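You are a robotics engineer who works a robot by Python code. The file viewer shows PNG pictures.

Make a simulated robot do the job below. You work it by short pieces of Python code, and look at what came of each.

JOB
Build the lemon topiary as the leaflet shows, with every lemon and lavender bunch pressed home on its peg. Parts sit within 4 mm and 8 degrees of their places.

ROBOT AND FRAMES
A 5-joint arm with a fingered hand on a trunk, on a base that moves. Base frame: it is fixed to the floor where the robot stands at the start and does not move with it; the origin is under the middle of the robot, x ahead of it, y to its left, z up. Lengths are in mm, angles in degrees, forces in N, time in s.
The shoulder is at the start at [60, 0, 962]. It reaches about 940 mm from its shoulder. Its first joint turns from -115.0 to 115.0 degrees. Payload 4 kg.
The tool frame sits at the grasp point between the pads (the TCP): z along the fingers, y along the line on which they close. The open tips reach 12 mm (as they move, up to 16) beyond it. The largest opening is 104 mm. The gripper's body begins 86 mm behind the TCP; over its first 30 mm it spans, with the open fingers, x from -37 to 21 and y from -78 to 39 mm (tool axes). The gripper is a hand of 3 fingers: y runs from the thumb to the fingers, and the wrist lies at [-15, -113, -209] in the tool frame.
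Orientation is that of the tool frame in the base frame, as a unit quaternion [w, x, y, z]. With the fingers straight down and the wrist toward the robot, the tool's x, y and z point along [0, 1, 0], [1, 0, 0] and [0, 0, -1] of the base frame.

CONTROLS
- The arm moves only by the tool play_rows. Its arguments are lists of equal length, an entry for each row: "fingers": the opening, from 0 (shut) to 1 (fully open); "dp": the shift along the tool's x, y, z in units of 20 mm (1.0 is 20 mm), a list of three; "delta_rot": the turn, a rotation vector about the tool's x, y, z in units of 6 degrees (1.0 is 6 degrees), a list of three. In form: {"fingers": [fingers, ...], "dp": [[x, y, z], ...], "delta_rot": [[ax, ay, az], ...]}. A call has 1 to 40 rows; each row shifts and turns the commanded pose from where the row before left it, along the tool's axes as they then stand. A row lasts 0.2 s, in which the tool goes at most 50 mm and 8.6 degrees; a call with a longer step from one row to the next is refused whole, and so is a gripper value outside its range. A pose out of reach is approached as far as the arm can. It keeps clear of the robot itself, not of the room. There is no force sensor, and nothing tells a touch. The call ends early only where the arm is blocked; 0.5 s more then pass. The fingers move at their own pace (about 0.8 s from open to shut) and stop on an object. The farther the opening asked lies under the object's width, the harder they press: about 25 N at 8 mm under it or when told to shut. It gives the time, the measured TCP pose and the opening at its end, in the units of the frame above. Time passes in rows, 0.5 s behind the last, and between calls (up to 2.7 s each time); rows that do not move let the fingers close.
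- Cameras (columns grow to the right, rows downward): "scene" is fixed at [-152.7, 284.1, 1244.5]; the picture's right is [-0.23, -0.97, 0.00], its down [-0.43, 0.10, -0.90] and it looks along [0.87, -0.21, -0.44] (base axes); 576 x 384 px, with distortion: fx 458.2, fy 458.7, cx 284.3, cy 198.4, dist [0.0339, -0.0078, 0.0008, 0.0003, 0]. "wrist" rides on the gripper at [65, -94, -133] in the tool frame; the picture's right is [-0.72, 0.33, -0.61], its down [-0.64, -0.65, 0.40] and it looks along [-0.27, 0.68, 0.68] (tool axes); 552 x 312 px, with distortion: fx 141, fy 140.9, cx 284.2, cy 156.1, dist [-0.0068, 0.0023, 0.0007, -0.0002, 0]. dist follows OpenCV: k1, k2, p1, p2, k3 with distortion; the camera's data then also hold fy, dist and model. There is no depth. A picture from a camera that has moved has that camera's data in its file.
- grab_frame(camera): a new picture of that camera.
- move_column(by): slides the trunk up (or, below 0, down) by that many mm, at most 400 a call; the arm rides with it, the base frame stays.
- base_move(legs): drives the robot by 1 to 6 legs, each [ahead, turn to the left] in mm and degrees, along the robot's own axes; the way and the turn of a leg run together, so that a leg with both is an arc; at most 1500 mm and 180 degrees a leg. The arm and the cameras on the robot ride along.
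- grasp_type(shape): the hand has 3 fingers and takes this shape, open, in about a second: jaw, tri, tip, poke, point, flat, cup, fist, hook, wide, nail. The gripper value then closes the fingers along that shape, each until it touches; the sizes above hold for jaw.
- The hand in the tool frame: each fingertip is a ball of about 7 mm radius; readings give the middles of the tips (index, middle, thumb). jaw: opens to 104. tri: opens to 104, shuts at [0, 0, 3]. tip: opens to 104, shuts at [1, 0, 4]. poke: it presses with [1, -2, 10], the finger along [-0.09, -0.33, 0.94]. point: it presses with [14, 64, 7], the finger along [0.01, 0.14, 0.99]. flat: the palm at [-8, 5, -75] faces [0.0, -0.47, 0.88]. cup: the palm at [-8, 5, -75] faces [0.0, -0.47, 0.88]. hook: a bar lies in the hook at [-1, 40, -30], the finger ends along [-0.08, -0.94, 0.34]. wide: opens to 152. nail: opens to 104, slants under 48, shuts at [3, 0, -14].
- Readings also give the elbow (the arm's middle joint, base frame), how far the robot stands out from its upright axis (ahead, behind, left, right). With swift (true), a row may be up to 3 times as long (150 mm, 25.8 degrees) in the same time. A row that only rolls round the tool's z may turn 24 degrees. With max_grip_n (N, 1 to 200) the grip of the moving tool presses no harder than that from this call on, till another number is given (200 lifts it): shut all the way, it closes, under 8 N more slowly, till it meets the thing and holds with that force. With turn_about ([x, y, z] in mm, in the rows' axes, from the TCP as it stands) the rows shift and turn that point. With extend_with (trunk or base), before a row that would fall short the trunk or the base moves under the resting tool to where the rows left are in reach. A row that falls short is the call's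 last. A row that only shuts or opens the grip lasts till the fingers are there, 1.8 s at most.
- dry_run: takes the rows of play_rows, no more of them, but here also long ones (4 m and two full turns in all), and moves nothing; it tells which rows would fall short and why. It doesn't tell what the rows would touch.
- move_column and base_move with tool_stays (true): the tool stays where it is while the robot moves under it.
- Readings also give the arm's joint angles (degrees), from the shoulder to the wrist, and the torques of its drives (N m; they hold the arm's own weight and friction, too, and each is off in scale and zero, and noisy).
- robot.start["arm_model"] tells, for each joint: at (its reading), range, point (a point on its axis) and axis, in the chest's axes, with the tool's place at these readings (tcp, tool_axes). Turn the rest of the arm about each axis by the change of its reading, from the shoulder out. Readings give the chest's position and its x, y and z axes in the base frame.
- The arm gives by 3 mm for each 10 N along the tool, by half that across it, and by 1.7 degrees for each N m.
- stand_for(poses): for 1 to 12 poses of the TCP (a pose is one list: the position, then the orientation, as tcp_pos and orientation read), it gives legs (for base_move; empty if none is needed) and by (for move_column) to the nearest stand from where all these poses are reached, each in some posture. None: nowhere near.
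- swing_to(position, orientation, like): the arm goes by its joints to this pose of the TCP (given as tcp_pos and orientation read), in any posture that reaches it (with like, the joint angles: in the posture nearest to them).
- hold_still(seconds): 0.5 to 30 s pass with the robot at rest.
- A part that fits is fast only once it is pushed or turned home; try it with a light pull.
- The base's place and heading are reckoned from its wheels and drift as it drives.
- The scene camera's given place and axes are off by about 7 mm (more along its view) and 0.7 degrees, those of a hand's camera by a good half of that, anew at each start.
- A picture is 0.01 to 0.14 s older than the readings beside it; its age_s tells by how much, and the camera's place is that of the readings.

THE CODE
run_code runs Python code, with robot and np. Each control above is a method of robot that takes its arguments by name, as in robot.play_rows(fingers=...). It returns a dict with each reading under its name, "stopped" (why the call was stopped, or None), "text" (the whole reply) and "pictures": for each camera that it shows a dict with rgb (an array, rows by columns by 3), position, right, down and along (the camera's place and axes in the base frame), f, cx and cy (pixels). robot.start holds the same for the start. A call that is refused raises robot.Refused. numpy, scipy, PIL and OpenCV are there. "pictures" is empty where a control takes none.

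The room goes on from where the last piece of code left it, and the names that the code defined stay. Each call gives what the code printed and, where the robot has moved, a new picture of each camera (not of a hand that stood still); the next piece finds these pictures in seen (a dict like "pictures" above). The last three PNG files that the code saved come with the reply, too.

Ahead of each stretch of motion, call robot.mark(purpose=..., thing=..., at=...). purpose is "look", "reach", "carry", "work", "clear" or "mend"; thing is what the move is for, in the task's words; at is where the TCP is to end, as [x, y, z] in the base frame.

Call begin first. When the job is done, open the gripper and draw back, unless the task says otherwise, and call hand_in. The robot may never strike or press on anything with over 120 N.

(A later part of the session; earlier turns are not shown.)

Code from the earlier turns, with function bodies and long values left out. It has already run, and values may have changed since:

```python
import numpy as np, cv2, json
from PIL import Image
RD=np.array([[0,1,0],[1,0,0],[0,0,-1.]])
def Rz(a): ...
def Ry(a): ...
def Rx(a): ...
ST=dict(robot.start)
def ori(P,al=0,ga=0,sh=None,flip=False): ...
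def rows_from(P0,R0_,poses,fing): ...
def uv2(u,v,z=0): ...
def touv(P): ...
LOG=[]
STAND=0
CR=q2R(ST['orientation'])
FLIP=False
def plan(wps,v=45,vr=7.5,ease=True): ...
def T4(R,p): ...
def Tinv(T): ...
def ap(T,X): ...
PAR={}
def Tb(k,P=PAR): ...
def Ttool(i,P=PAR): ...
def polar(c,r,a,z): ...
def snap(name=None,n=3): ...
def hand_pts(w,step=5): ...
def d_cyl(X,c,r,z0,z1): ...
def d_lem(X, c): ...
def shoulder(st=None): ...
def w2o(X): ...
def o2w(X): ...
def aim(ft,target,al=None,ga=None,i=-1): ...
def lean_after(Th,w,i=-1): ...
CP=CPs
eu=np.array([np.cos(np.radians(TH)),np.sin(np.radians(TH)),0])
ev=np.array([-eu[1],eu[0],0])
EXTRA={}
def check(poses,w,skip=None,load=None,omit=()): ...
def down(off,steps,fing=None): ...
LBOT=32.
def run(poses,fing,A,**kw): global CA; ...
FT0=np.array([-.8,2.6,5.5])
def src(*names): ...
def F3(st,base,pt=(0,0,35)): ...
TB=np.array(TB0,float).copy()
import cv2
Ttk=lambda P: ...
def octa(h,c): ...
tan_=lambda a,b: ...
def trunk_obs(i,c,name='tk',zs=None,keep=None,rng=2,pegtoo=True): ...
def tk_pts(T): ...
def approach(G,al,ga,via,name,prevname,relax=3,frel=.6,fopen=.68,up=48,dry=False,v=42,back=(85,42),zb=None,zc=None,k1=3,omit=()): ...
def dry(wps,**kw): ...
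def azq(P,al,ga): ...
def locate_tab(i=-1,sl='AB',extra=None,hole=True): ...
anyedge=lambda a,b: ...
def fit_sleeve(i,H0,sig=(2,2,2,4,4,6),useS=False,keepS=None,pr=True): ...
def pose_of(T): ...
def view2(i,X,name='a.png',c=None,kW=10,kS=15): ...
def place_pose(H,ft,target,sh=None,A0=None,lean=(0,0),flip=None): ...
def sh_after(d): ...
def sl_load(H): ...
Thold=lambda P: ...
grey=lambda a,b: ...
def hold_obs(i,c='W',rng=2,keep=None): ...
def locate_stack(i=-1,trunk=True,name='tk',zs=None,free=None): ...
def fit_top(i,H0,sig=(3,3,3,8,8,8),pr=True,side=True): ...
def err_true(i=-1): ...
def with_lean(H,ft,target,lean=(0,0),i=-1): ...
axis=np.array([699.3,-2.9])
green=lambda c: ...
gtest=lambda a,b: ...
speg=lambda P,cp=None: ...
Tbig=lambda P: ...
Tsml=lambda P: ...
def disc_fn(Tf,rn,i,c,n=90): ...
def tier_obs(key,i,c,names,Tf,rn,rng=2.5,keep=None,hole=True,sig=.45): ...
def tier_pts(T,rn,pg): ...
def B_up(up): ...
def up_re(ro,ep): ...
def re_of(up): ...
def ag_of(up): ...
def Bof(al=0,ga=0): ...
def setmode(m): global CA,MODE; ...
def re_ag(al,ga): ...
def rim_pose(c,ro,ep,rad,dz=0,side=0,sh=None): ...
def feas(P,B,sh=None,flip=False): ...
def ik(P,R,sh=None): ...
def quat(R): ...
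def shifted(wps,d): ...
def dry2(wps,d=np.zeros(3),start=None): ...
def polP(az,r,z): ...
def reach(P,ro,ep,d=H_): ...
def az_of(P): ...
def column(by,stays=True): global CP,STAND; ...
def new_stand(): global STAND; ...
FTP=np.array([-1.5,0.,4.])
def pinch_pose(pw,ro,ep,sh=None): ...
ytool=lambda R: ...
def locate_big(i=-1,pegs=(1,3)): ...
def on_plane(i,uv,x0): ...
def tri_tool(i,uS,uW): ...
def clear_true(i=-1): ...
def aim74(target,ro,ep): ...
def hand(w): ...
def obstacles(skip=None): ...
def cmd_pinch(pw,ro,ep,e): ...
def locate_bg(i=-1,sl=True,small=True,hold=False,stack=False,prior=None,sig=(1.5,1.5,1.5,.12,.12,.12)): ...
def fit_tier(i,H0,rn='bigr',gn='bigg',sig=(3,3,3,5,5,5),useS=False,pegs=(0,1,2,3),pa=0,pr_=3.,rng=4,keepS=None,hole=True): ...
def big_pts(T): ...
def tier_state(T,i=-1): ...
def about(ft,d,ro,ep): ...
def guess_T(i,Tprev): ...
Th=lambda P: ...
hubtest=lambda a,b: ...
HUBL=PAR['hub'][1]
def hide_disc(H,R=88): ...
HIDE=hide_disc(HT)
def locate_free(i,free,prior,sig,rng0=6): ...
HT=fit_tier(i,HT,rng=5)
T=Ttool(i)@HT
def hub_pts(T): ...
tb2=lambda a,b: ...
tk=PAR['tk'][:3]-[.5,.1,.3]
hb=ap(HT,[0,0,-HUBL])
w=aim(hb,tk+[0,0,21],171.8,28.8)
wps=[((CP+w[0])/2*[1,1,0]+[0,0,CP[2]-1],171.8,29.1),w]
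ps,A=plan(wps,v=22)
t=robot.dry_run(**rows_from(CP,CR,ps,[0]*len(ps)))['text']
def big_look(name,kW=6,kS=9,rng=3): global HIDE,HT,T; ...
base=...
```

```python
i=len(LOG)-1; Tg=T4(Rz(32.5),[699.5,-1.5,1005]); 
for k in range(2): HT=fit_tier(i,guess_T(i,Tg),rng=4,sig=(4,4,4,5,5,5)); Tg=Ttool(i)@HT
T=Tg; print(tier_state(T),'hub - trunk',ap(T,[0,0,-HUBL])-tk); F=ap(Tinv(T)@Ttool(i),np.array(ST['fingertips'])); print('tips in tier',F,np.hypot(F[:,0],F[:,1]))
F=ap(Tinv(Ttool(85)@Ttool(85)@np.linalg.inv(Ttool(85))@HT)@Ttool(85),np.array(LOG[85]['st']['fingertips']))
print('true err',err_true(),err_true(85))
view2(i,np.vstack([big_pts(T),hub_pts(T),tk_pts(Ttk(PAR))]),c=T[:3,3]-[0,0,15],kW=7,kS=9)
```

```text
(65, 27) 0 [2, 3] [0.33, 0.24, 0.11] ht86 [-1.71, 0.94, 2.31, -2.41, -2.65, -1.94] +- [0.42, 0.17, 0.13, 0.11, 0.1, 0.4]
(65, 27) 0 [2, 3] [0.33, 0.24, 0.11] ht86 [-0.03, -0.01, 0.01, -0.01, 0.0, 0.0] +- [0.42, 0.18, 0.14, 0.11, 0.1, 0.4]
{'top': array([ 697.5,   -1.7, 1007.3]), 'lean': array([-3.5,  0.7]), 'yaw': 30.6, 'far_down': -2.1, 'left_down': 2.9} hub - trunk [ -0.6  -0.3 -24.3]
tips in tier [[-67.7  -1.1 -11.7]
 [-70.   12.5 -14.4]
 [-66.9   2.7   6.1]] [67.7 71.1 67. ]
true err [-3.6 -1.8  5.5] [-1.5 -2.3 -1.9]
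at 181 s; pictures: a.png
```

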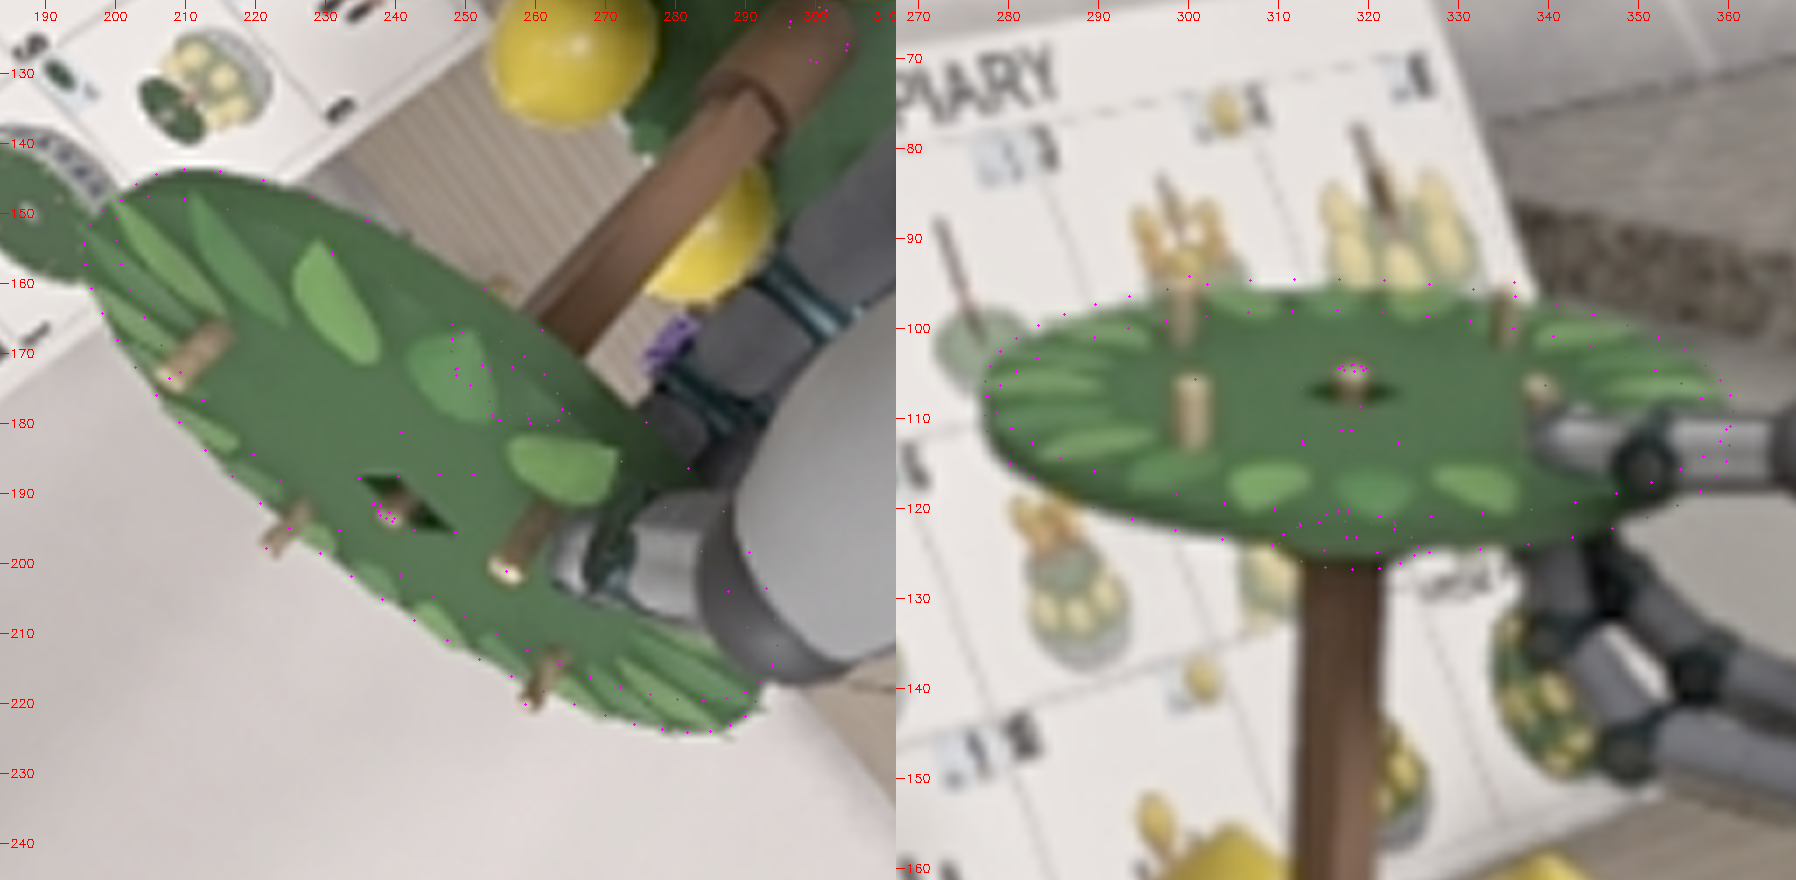

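```python
robot.mark(purpose='mend',thing='big tier down the trunk',at=(CP+[0,0,24]).tolist())
ws=[about(FTP,[0,0,dz],171.8,ep) for dz,ep in ((7,29),(14,29.5),(18,30.5),(21,32),(23.5,34),(24,35))]
r=run([(w[0],ori(*w)) for w in ws],[0,0,0,.11,.11,.11],ws[-1][1:])
def big_look2(name,Tg,kW=6,kS=8):
    global HT,T,HIDE
    snap(name); i=len(LOG)-1; HIDE=hide_disc(guess_T(i,Tg),95); locate_free(i,[],PAR['n%d'%(i-1)].copy(),[1,1,1,.12,.12,.1],rng0=3)
    for k in range(2): HT=fit_tier(i,guess_T(i,Tg),rng=6-2*k,sig=(4,4,6,5,5,5)); Tg=Ttool(i)@HT
    T=Tg; F=ap(Tinv(T)@Ttool(i),np.array(ST['fingertips'])); print(tier_state(T),'hub mid - axis',ap(T,[0,0,-HUBL/2])[:2]-axis,'F',F3(ST,base,(0,0,4))[0],'\ntips in tier',F.round(1).tolist(),clear_true().get('placed'))
    view2(i,np.vstack([big_pts(T),hub_pts(T)]),c=T[:3,3]-[0,0,15],kW=kW,kS=kS)
big_look2('big loose',T4(Rz(32),[700.5,-1.5,1007]))
```

```text
t 182.8 stop None tcp [ 644.7  -34.2 1007.1] err [-0.8  1.9 -2.9] rot err [0.28, 0.21, -0.08] w 14.5 q [-95.2, 66.7, 0.0, 132.4, 0.0, -74.0, 172.2] chest [241.4, -256.9, 1360.4]
[0, [60, 0, 33, 0, 0, 60], [0, 0, 0, 0, 0]] n87 [1.54, 0.59, -3.08, 0.41, -0.39, -0.31] +- [0.32, 0.57, 0.43, 0.11, 0.09, 0.09]
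(66, 25) 0 [2, 3] [0.41, 0.28, 0.09] ht87 [2.48, 0.01, -2.91, -1.24, 2.73, -0.65] +- [0.49, 0.15, 0.21, 0.12, 0.12, 0.4]
(66, 25) 0 [2, 3] [0.41, 0.28, 0.1] ht87 [0.05, 0.01, -0.02, 0.01, -0.01, -0.02] +- [0.49, 0.16, 0.19, 0.12, 0.12, 0.4]
{'top': array([ 702.6,   -0.1, 1004.1]), 'lean': array([1.7, 2.5]), 'yaw': 31.3, 'far_down': 2.9, 'left_down': 0.7} hub mid - axis [2.8 2. ] F [ -1.3  -0.9 -13. ] 
tips in tier [[-67.0, 0.7, -12.3], [-70.5, 12.6, -12.7], [-70.2, 4.6, 15.4]] None
at 183 s; pictures: scene, wrist, a.png
```

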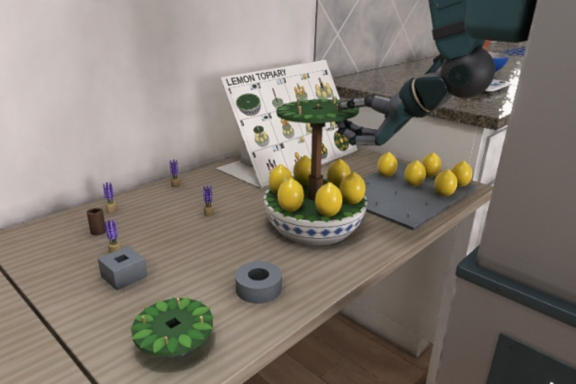

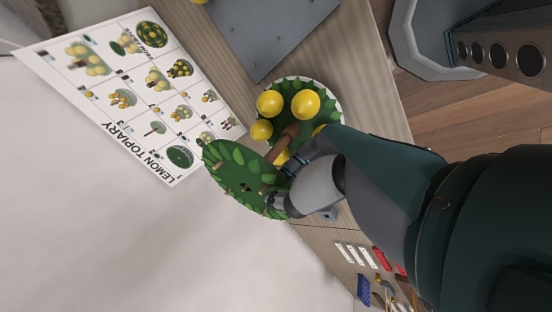

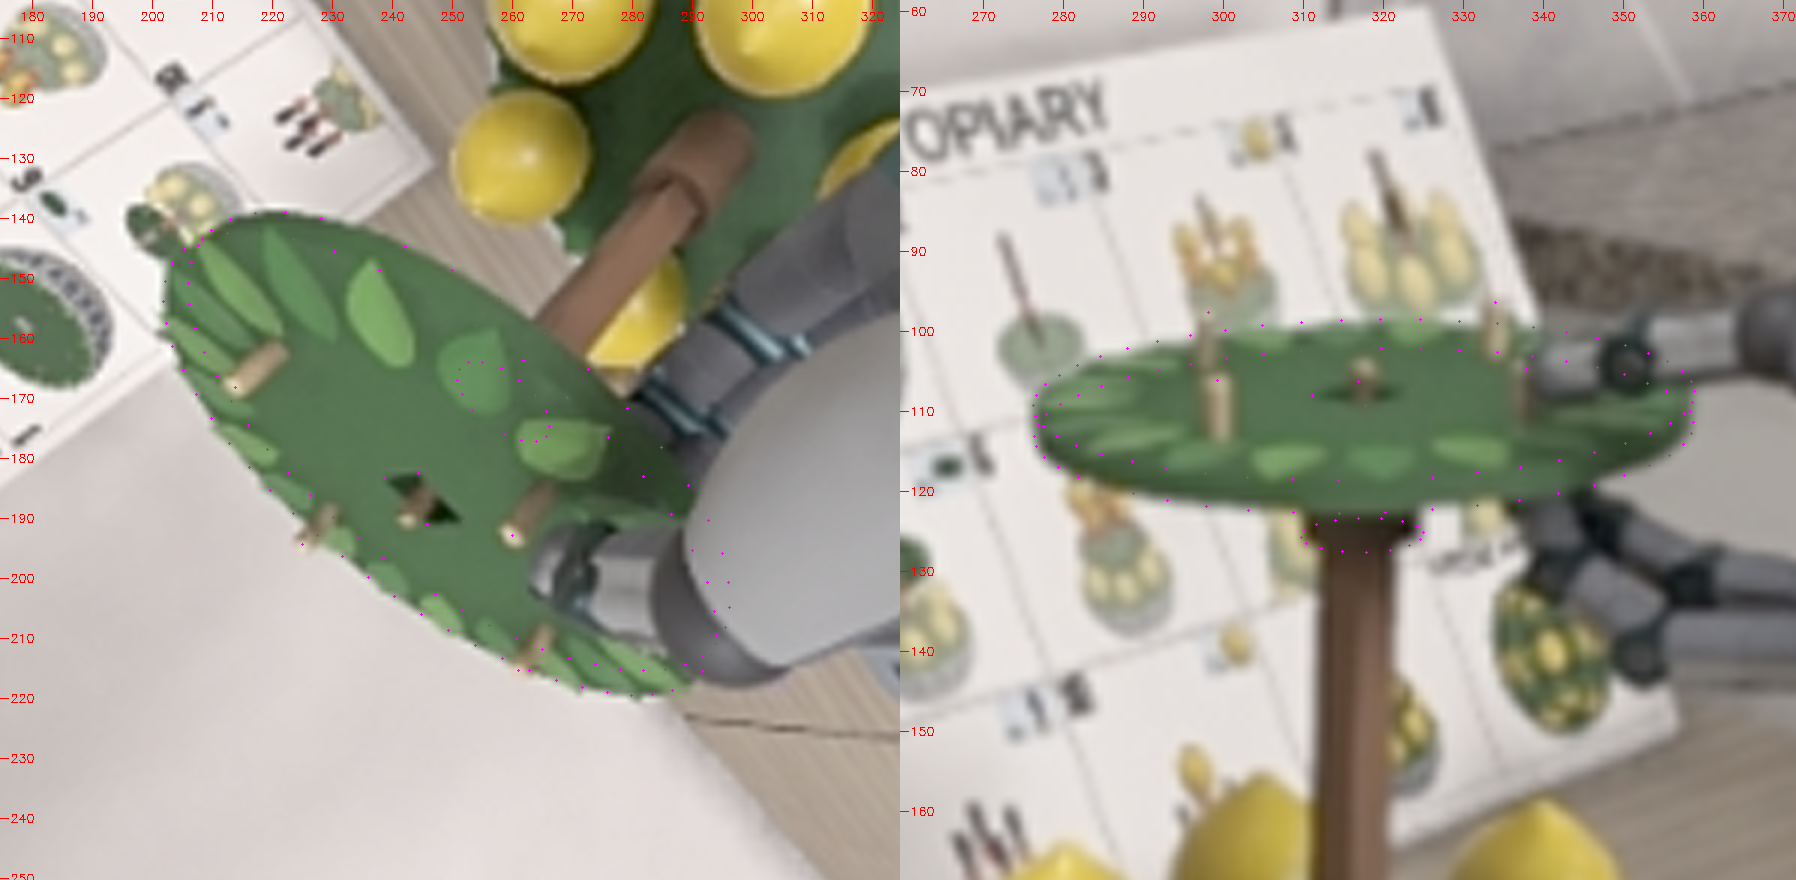

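```python
robot.mark(purpose='work',thing='big tier down the trunk',at=(CP-[0,0,118]).tolist())
ws=[about(FTP,[-.5,-.5,-dz],171.8,ep) for dz,ep in ((3,35.5),(6,36),(9,37),(12,37.5),(14,38))]
r=run([(w[0],ori(*w)) for w in ws],[.11,.15,.2,.2,.2],ws[-1][1:]); Tg=T.copy(); Tg[2,3]-=12; big_look2('big riding',Tg)
```

```text
t 185.0 stop None tcp [646.1 -37.6 996.9] err [ 1.1 -1.   0.7] rot err [0.25, 0.06, -0.13] w 22.5 q [-95.0, 66.4, 0.0, 131.6, 0.0, -70.0, 172.0] chest [241.1, -257.0, 1360.5]
[0, [60, 0, 22, 0, 0, 60], [0, 0, 0, 0, 0]] n88 [1.41, 0.48, -2.17, 0.46, -0.37, -0.31] +- [0.31, 0.56, 0.44, 0.11, 0.09, 0.09]
(65, 25) 0 [2, 3] [0.35, 0.7, 0.08] ht88 [-2.51, -2.53, -2.79, 2.59, -0.82, 0.19] +- [0.46, 0.14, 0.21, 0.13, 0.13, 0.38]
(65, 25) 0 [2, 3] [0.36, 0.7, 0.08] ht88 [-0.03, -0.01, 0.01, -0.0, 0.0, 0.01] +- [0.45, 0.13, 0.22, 0.13, 0.13, 0.38]
{'top': array([701.7,  -3.8, 989.5]), 'lean': array([ 2.3, -0.2]), 'yaw': 31.5, 'far_down': 1.6, 'left_down': -1.7} hub mid - axis [ 1.7 -0.8] F [-0.5 -0.1  0.4] 
tips in tier [[-63.4, -4.1, -12.6], [-66.8, 13.2, -14.3], [-65.8, 6.3, 22.8]] None
at 185 s; pictures: scene, wrist, a.png
```

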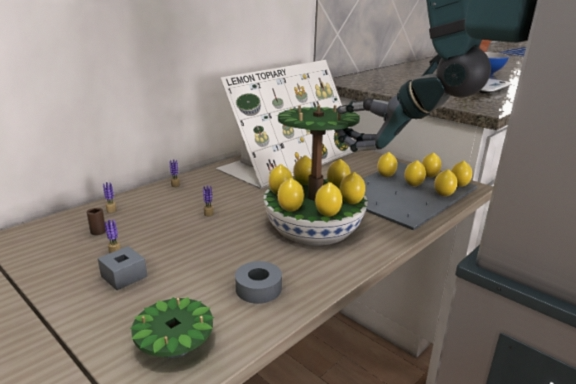

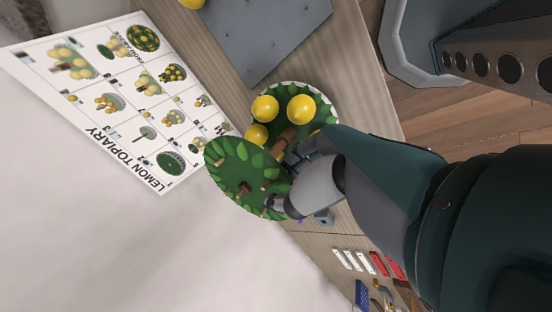

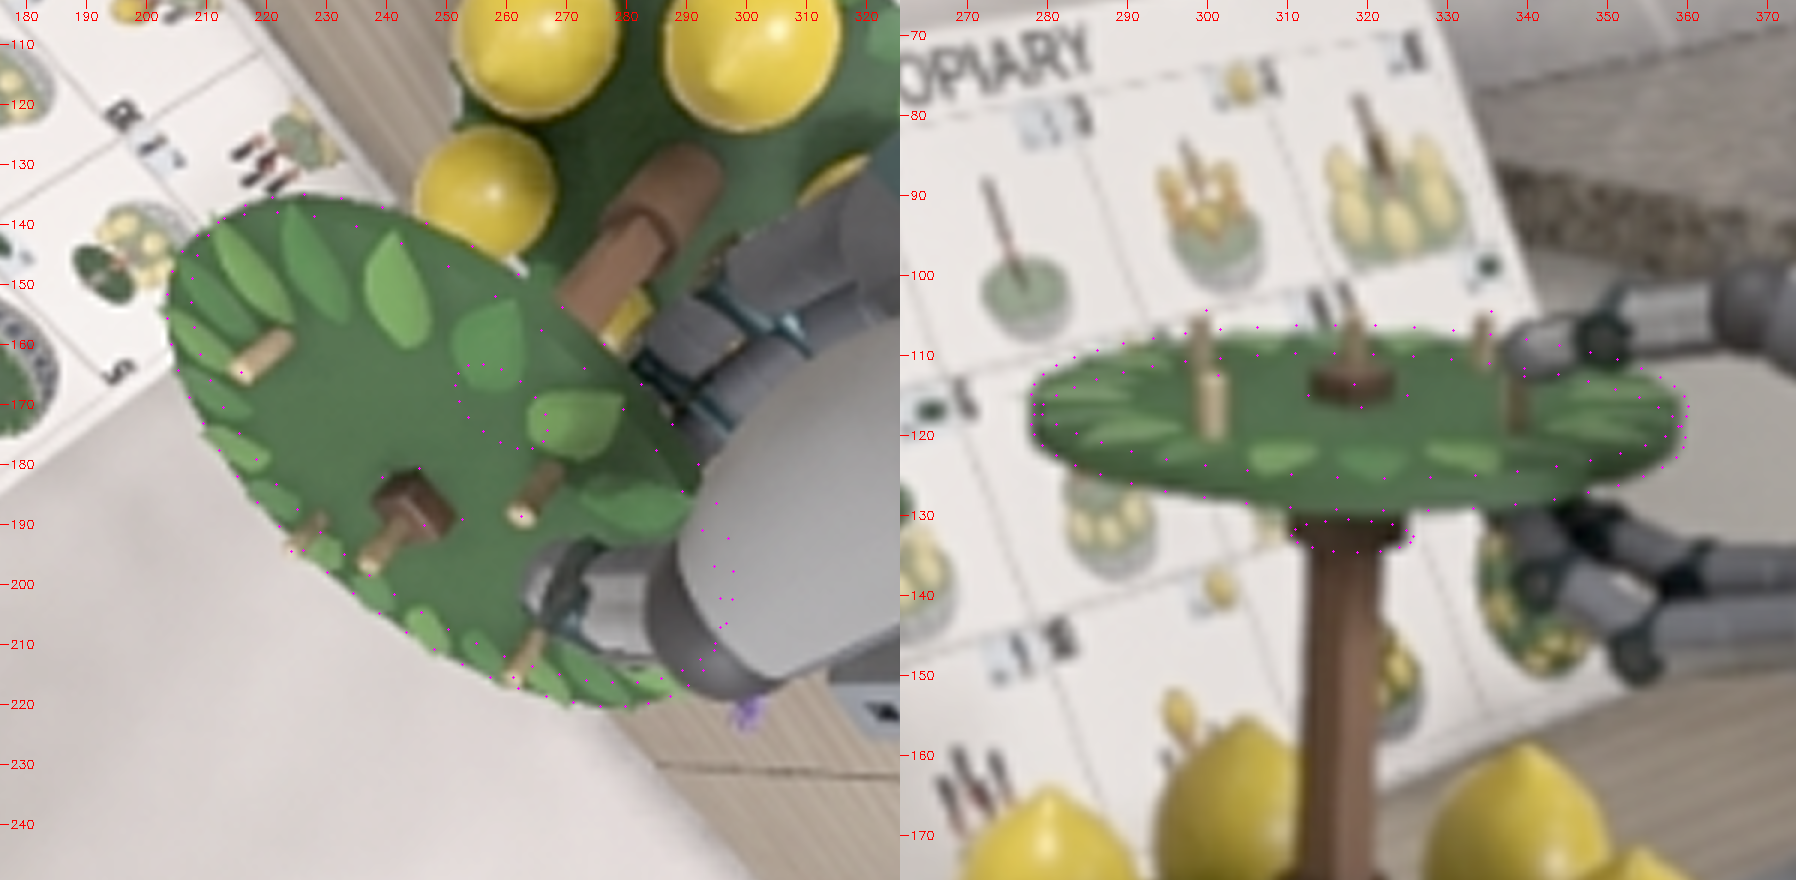

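```python
EXTRA.pop('big',None); EXTRA.pop('bigpeg',None); EXTRA['ped']=lambda X:d_cyl(X,PAR['big'],41,730,769)
i=len(LOG)-1; e=err_true(); idx=lambda w:np.array([6.,w/2+7,4.5]); tip_now=ap(Ttool(i),np.array(ST['fingertips'][0])); print(tip_now,touv(tip_now)-touv(axis),e)
def tip_pose(pw,w,ro,ep):
    t=w2o(pw); P=t.copy()
    for k in range(4): R=ori(P,ro,ep); P=t-R@idx(w)
    return P,R
a3=np.r_[axis,0]
for ep in (38,47,54):
    for w_ in (21,36):
        print(ep,w_,[(dv,[check([tip_pose(a3+uv2(du,dv,z),w_,171.8,ep)],w_).get('placed') for z,du in((881.5,-68),(876,-68),(876,-80),(878,-95))]) for dv in (-7,-4,-1)])
```

```text
[649.3 -40.3 978.9] [-62.2  -5.4] [-0.8 -3.1  0.4]
38 21 [(-7, [7, 4, 9, 19]), (-4, [5, 3, 9, 18]), (-1, [3, 0, 7, 16])]
38 36 [(-7, [8, 5, 10, 19]), (-4, [6, 3, 9, 18]), (-1, [4, 1, 7, 16])]
47 21 [(-7, [9, 5, 11, 20]), (-4, [7, 5, 9, 18]), (-1, [5, 2, 7, 16])]
47 36 [(-7, [10, 6, 11, 20]), (-4, [8, 5, 9, 18]), (-1, [6, 3, 7, 17])]
54 21 [(-7, [10, 6, 11, 20]), (-4, [9, 6, 9, 18]), (-1, [7, 4, 7, 17])]
54 36 [(-7, [11, 7, 11, 20]), (-4, [9, 6, 9, 18]), (-1, [7, 4, 7, 17])]
at 185 s; pictures: none, as the robot has not moved
```

```python
def ride(z_list,w_list,ep_list,du_list,dv=-6.3,e=np.array([-1.2,-2.3,0])):
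    ps=[]
    for z,w_,ep,du in zip(z_list,w_list,ep_list,du_list):
        P,R=tip_pose(a3+uv2(du,dv,z),w_,171.8,ep); P=P-e; ps.append((P,ori(P,171.8,ep)))
    return run(ps,[w_/104 for w_ in w_list],(171.8,ep_list[-1]))
n=8; r=ride([975,968,959,950,941,933,927,924],[25,29,33,33,33,33,33,33],np.linspace(39,45,n),np.linspace(-63,-66,n))
Tg=T.copy(); Tg[2,3]-=55; big_look2('big riding 2',Tg)
```

```text
t 187.2 stop None tcp [644.8 -36.8 947.6] err [0.5 1.7 0.4] rot err [0.31, -0.04, -0.08] w 33.6 q [-95.0, 70.5, 0.0, 126.1, 0.0, -61.7, 172.1] chest [240.9, -257.0, 1360.5]
[0, [34, 0, 0, 0, 0, 60], [19, 0, 0, 0, 0]] n89 [2.08, 1.71, -1.66, 0.48, -0.3, -0.21] +- [0.22, 0.47, 0.41, 0.11, 0.07, 0.07]
(57, 15) 0 [0, 2, 3] [0.43, 0.52, 0.15] ht89 [-0.66, -0.37, 0.04, -0.09, -0.11, 0.62] +- [0.42, 0.13, 0.27, 0.14, 0.16, 0.27]
(57, 15) 0 [0, 2, 3] [0.43, 0.51, 0.15] ht89 [-0.02, -0.0, 0.01, -0.0, 0.01, 0.01] +- [0.42, 0.13, 0.27, 0.14, 0.16, 0.27]
{'top': array([701.3,  -4.4, 934.5]), 'lean': array([ 2.2, -0.1]), 'yaw': 32.1, 'far_down': 1.5, 'left_down': -1.6} hub mid - axis [ 1.3 -1.5] F [-2.1 -0.9  3.2] 
tips in tier [[-65.3, -3.9, -14.1], [-67.8, 12.4, -15.5], [-62.6, 8.8, 34.2]] 38
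at 187 s; pictures: scene, wrist, a.png
```

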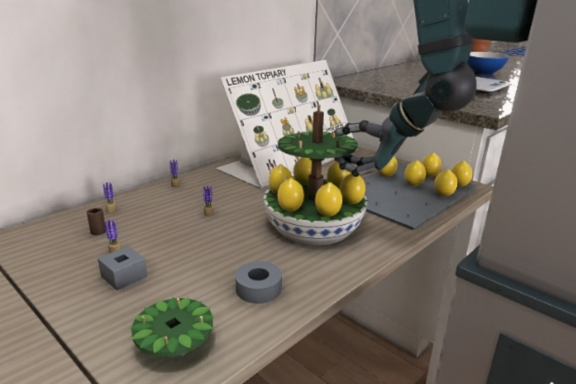

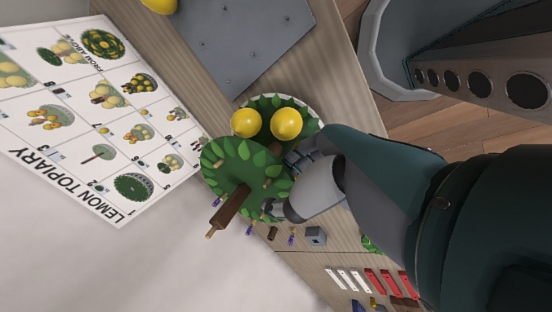

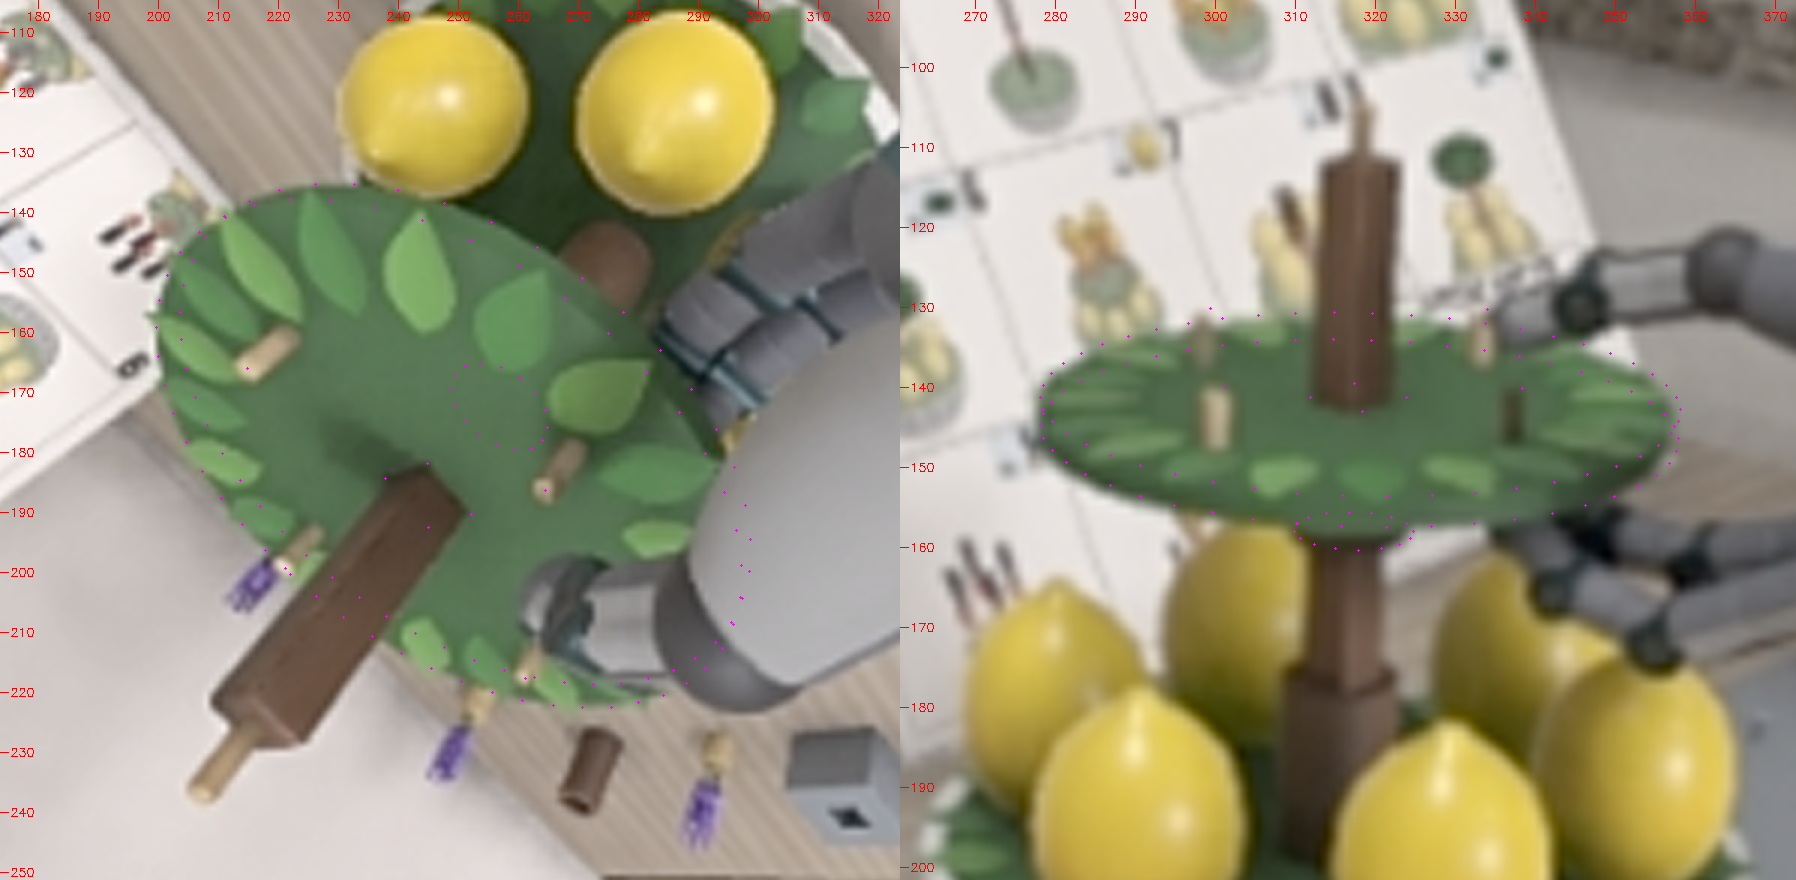

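```python
n=8; r=ride([919,911,902,894,888,884,881,878],[33]*n,np.linspace(45,47,n),np.linspace(-66,-69,n),dv=-7)
Tg=T4(Rz(32),[699.8,-3.2,894.4]); big_look2('big home',Tg)
```

```text
t 189.2 stop None tcp [643.7 -37.9 902.1] err [0.9 2.3 0.9] rot err [0.46, -0.02, -0.07] w 34.3 q [-95.0, 77.3, 0.0, 119.9, 0.0, -60.4, 172.3] chest [241.0, -257.1, 1360.5]
[3, [18, 0, 0, 0, 0, 30], [0, 0, 0, 0, 0]] n90 [2.14, 0.81, -1.71, 0.49, -0.26, -0.2] +- [0.2, 0.63, 0.48, 0.12, 0.11, 0.1]
(62, 14) 0 [0, 1, 2, 3] [0.43, 0.54, 0.19] ht90 [-0.59, -0.86, 0.68, 0.1, -0.83, 0.08] +- [0.32, 0.12, 0.22, 0.13, 0.15, 0.25]
(62, 14) 0 [0, 1, 2, 3] [0.43, 0.54, 0.19] ht90 [-0.01, -0.0, 0.01, -0.0, 0.0, 0.01] +- [0.32, 0.12, 0.23, 0.13, 0.15, 0.25]
{'top': array([699.7,  -4.3, 895.1]), 'lean': array([-0.6, -0.5]), 'yaw': 32.1, 'far_down': -0.8, 'left_down': 0.0} hub mid - axis [ 0.7 -1.2] F [-1.3 -0.7  3.5] 
tips in tier [[-66.0, -4.8, -16.6], [-69.3, 11.1, -18.4], [-60.3, 6.5, 30.7]] 6
at 189 s; pictures: scene, wrist, a.png
```

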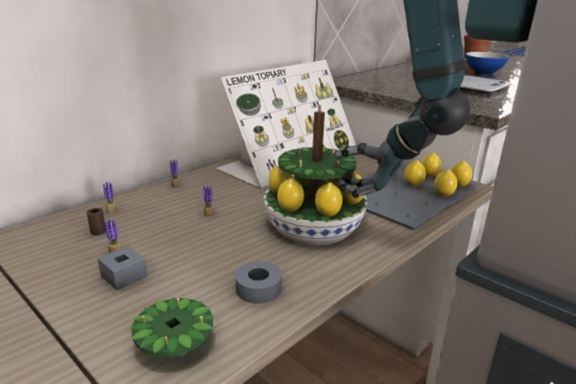

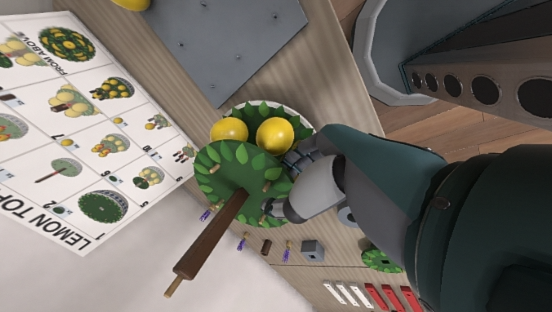

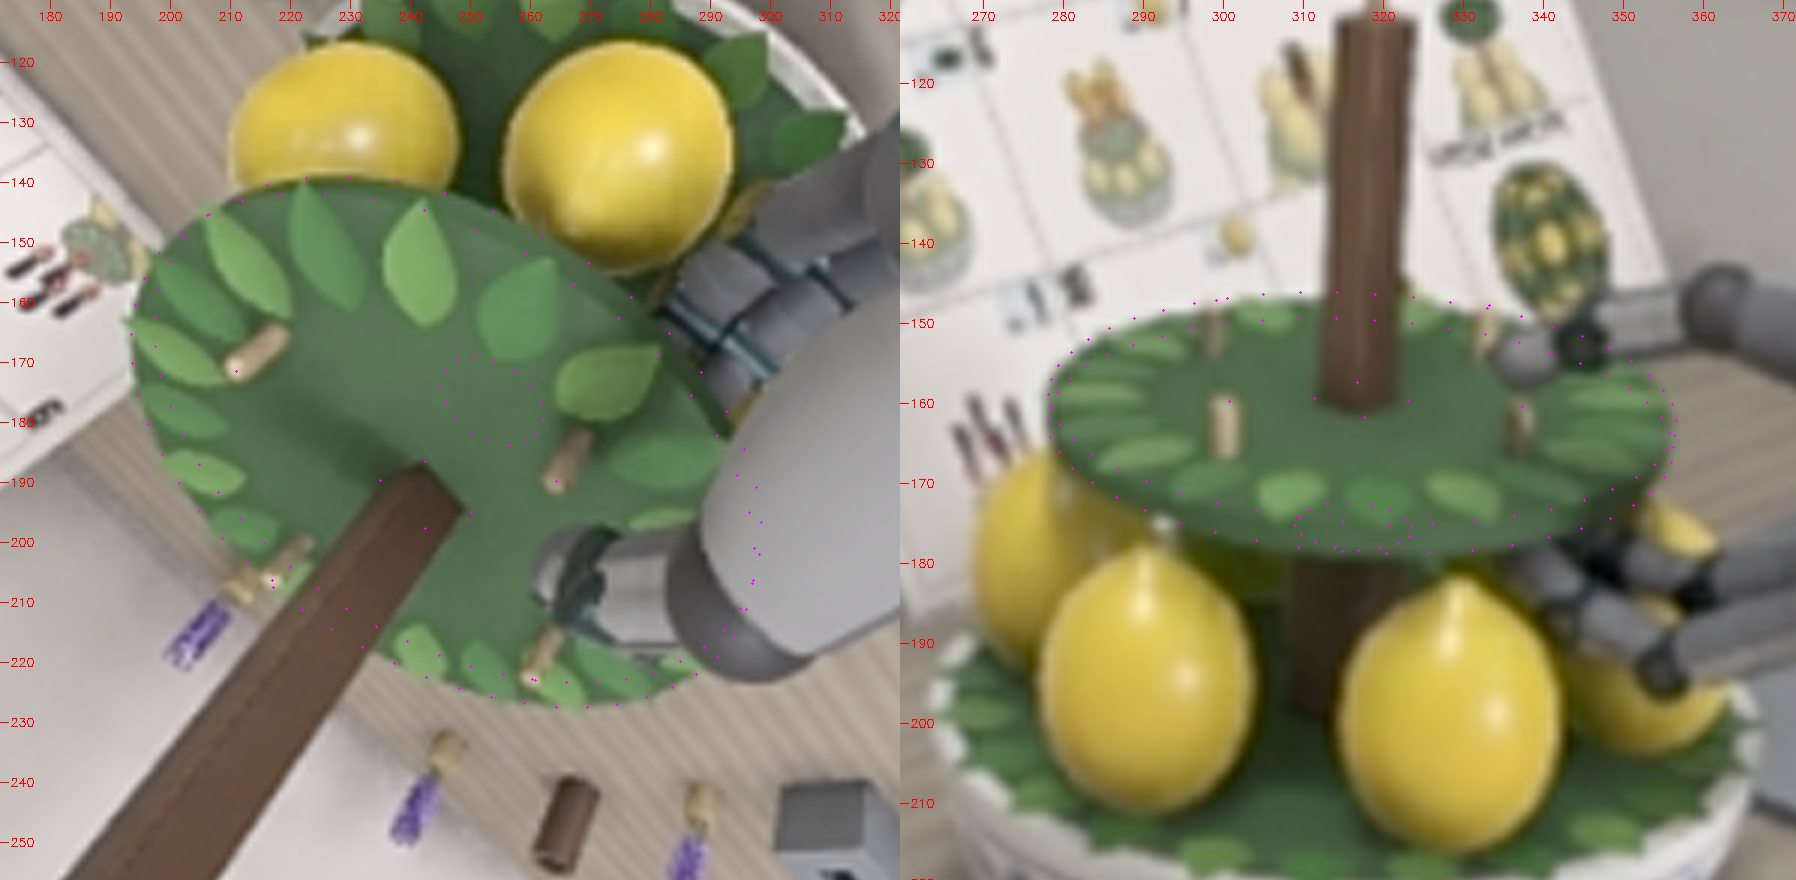

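```python
BIG_ON_TABLE=False
TBG=T.copy()
def gpegs(Tb_=None): return ap(TBG if Tb_ is None else Tb_,polar([0,0],PAR['bigg'][0],90*np.arange(4),12.9))
EXTRA['big']=lambda X:d_cyl(X,TBG[:3,3],82,TBG[2,3]-8,TBG[2,3])
UPPER=[]
EXTRA['upper']=lambda X:np.min([d_lem(X,c) for c in UPPER]+[np.full(len(X),1e3)],0)
def d_trunk(X):
    L=(X-np.r_[axis,0])@Rz(32); q=np.maximum(np.abs(L[:,:2])-8,0); d1=np.hypot(np.hypot(q[:,0],q[:,1]),np.maximum(X[:,2]-996,0)); return np.minimum(d1,d_cyl(X,axis,3,990,1012))
_obs2=obstacles
def obstacles(skip=None):
    O=_obs2(skip); O['trunk']=d_trunk; O['counter']=lambda X:np.maximum(np.maximum(X@ev+883,X[:,2]-915),380-X@eu); return O
print(touv(o2w(shoulder())),[touv(q)-touv(axis) for q in gpegs()])
def pose_ag(c,al,ga,ft=None,sh=None):
    ft=FT0 if ft is None else ft; c=w2o(c); P=c.copy(); B=RD@Rx(ga)@Ry(al)
    for k in range(3): R=feas(P,B,sh); P=c-R@ft
    return P,R
C4=[np.r_[q[:2],TBG[2,3]+32] for q in gpegs()]
def score(k,al,ga,others,w=64):
    P,R=pose_ag(C4[k],al,ga); H=hand_pts(w,5); out=[]
    for dz in (0,25):
        X=ap(Tb(STAND),H[:,:3]@R.T+P+[0,0,dz]); out.append([(d_trunk(X)-H[:,3]).min(),(EXTRA['big'](X)-H[:,3]).min(),min([(d_lem(X,C4[j])-H[:,3]).min() for j in others]+[99])])
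    return np.min(out,0).round().astype(int).tolist()
for k,oth in ((0,[]),(2,[0]),(1,[0,2]),(3,[0,1,2])):
    print('peg',k)
    for ga in (-10,0,10,20): print('  ga',ga,[(al,min(score(k,al,ga,oth))) for al in (-45,-35,-25,-12,0,12,25,35,45)])
```

```text
[  68.3 -400.4] [array([51.4, -1.2]), array([-0.7, 50.6]), array([-52.5,  -1.6]), array([ -0.3, -53.4])]
peg 0
  ga -10 [(-45, -4), (-35, -9), (-25, -14), (-12, -15), (0, -16), (12, -15), (25, -15), (35, -11), (45, -6)]
  ga 0 [(-45, -9), (-35, -15), (-25, -15), (-12, -15), (0, -14), (12, -15), (25, -15), (35, -15), (45, -12)]
  ga 10 [(-45, -14), (-35, -15), (-25, -15), (-12, -9), (0, -8), (12, -9), (25, -12), (35, -15), (45, -15)]
  ga 20 [(-45, -15), (-35, -15), (-25, -8), (-12, 1), (0, -3), (12, 2), (25, -4), (35, -13), (45, -15)]
peg 2
  ga -10 [(-45, 11), (-35, 6), (-25, 0), (-12, -8), (0, -8), (12, -2), (25, 4), (35, 9), (45, 13)]
  ga 0 [(-45, 14), (-35, 8), (-25, 3), (-12, -9), (0, -8), (12, -5), (25, 5), (35, 11), (45, 16)]
  ga 10 [(-45, 15), (-35, 13), (-25, 6), (-12, -7), (0, -10), (12, -4), (25, 9), (35, 13), (45, 12)]
  ga 20 [(-45, 9), (-35, 10), (-25, 11), (-12, 1), (0, -10), (12, 3), (25, 9), (35, 8), (45, 6)]
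peg 1
  ga -10 [(-45, -8), (-35, -6), (-25, -3), (-12, 4), (0, 12), (12, -6), (25, -8), (35, -11), (45, -9)]
  ga 0 [(-45, -7), (-35, -5), (-25, -2), (-12, 5), (0, 13), (12, -6), (25, -9), (35, -9), (45, -9)]
  ga 10 [(-45, -3), (-35, -1), (-25, 0), (-12, 4), (0, 12), (12, -8), (25, -13), (35, -11), (45, -11)]
  ga 20 [(-45, 3), (-35, 5), (-25, 5), (-12, 4), (0, 12), (12, -20), (25, -14), (35, -9), (45, -9)]
peg 3
  ga -10 [(-45, -9), (-35, -9), (-25, -6), (-12, 7), (0, 12), (12, 5), (25, -2), (35, -5), (45, -7)]
  ga 0 [(-45, -11), (-35, -9), (-25, -13), (-12, 3), (0, 14), (12, 5), (25, -1), (35, -4), (45, -6)]
  ga 10 [(-45, -10), (-35, -16), (-25, -14), (-12, -2), (0, 15), (12, 4), (25, 0), (35, 0), (45, -2)]
  ga 20 [(-45, -10), (-35, -11), (-25, -16), (-12, -11), (0, 13), (12, 5), (25, 5), (35, 6), (45, 5)]
at 189 s; pictures: none, as the robot has not moved
```

```python
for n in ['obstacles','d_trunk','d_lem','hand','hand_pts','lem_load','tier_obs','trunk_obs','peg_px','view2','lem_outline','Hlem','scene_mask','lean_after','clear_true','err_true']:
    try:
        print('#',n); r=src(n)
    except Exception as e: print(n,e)
print(TBG,C4,gpegs(),PAR['bigg'],PAR['bigr'],LBOT,PAR['lp'],TB,FLIP)
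i=len(LOG)-1
Image.fromarray(np.vstack([cv2.resize(LOG[i]['S']['rgb'],None,fx=2,fy=2,interpolation=cv2.INTER_CUBIC)])).save('a.png')
Image.fromarray(cv2.resize(LOG[i]['W']['rgb'],None,fx=2,fy=2,interpolation=cv2.INTER_CUBIC)).save('b.png')
```

```text
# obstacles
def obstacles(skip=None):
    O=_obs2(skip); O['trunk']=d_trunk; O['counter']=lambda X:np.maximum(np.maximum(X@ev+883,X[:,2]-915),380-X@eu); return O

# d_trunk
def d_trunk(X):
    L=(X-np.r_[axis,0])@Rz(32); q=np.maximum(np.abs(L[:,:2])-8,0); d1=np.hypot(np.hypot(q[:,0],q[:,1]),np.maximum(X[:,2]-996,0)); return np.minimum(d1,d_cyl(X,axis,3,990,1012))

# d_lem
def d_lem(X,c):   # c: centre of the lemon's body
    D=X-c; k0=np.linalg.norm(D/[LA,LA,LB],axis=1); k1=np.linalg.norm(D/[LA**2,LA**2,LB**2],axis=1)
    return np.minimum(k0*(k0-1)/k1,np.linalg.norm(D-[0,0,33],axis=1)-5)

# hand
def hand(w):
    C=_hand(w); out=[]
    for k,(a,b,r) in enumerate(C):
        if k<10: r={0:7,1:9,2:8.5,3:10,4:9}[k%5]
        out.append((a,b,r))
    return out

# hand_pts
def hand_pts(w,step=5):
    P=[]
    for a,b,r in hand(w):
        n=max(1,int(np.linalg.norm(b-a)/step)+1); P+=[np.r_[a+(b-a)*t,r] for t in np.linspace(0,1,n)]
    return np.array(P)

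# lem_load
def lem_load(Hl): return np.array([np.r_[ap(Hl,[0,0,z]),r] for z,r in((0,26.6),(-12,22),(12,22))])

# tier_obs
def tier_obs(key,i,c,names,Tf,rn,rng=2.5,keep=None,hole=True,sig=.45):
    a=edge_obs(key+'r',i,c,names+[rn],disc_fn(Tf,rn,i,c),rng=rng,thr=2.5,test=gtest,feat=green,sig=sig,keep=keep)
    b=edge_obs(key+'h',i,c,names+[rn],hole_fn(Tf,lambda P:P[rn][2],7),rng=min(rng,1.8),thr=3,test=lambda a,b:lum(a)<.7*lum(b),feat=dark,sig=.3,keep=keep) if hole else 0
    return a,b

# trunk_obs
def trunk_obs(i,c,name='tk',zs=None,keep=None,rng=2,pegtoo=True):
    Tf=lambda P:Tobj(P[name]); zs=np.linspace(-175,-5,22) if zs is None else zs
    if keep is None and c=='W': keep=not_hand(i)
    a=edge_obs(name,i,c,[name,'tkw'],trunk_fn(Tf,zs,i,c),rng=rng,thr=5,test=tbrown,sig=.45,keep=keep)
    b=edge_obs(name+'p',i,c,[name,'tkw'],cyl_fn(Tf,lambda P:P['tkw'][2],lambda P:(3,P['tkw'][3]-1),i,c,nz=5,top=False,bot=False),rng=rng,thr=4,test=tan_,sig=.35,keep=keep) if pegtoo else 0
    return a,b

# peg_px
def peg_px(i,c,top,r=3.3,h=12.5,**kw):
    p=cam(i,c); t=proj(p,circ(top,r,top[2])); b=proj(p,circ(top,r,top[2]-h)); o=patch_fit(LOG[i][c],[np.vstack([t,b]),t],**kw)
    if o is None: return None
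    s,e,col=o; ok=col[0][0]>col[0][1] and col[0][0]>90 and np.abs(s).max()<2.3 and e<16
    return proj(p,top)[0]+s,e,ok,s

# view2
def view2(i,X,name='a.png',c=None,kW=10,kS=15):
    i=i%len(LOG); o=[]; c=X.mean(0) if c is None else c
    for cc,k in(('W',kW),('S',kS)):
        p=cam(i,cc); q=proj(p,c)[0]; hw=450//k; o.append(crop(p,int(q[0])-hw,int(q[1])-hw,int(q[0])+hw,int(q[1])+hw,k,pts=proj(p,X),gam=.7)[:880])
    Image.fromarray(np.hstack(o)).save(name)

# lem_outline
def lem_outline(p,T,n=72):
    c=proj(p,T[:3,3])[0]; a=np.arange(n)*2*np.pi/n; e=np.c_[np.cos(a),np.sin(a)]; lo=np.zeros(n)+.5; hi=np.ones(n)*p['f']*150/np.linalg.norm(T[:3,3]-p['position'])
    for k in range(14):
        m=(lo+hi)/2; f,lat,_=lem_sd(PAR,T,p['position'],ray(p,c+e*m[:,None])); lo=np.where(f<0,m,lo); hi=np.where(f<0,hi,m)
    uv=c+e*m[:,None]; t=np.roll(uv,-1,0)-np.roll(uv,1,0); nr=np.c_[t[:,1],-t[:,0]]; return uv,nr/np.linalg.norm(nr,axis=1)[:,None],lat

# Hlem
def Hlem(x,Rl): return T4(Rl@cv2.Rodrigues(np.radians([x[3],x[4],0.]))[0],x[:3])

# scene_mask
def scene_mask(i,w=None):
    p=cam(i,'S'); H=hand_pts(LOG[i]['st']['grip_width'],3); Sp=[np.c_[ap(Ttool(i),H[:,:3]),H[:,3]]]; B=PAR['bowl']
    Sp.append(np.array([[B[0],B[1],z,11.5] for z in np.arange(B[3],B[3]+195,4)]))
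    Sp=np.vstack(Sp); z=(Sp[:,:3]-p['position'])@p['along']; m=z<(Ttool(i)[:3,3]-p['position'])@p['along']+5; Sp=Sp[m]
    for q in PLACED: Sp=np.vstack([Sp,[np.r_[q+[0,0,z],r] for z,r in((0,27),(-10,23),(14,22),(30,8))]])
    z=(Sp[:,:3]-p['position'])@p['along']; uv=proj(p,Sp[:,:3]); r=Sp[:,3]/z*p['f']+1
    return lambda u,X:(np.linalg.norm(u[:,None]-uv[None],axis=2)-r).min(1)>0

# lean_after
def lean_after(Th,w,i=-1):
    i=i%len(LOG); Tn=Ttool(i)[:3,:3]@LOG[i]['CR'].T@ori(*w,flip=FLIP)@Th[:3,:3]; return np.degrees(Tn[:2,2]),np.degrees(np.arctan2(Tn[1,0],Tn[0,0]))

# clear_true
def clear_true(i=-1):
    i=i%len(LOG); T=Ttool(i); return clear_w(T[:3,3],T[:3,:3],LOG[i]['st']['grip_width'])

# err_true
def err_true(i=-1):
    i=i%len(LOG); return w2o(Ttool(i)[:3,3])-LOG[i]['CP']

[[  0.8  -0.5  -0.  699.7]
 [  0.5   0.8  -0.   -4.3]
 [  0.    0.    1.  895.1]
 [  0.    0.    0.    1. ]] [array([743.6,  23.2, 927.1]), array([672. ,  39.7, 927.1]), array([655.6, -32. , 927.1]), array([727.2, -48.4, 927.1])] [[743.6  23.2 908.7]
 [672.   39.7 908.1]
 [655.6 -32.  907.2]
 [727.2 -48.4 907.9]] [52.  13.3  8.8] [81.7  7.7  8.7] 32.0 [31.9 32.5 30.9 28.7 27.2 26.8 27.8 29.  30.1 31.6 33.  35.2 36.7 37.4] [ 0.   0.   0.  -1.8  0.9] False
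at 189 s; pictures: a.png, b.png
```

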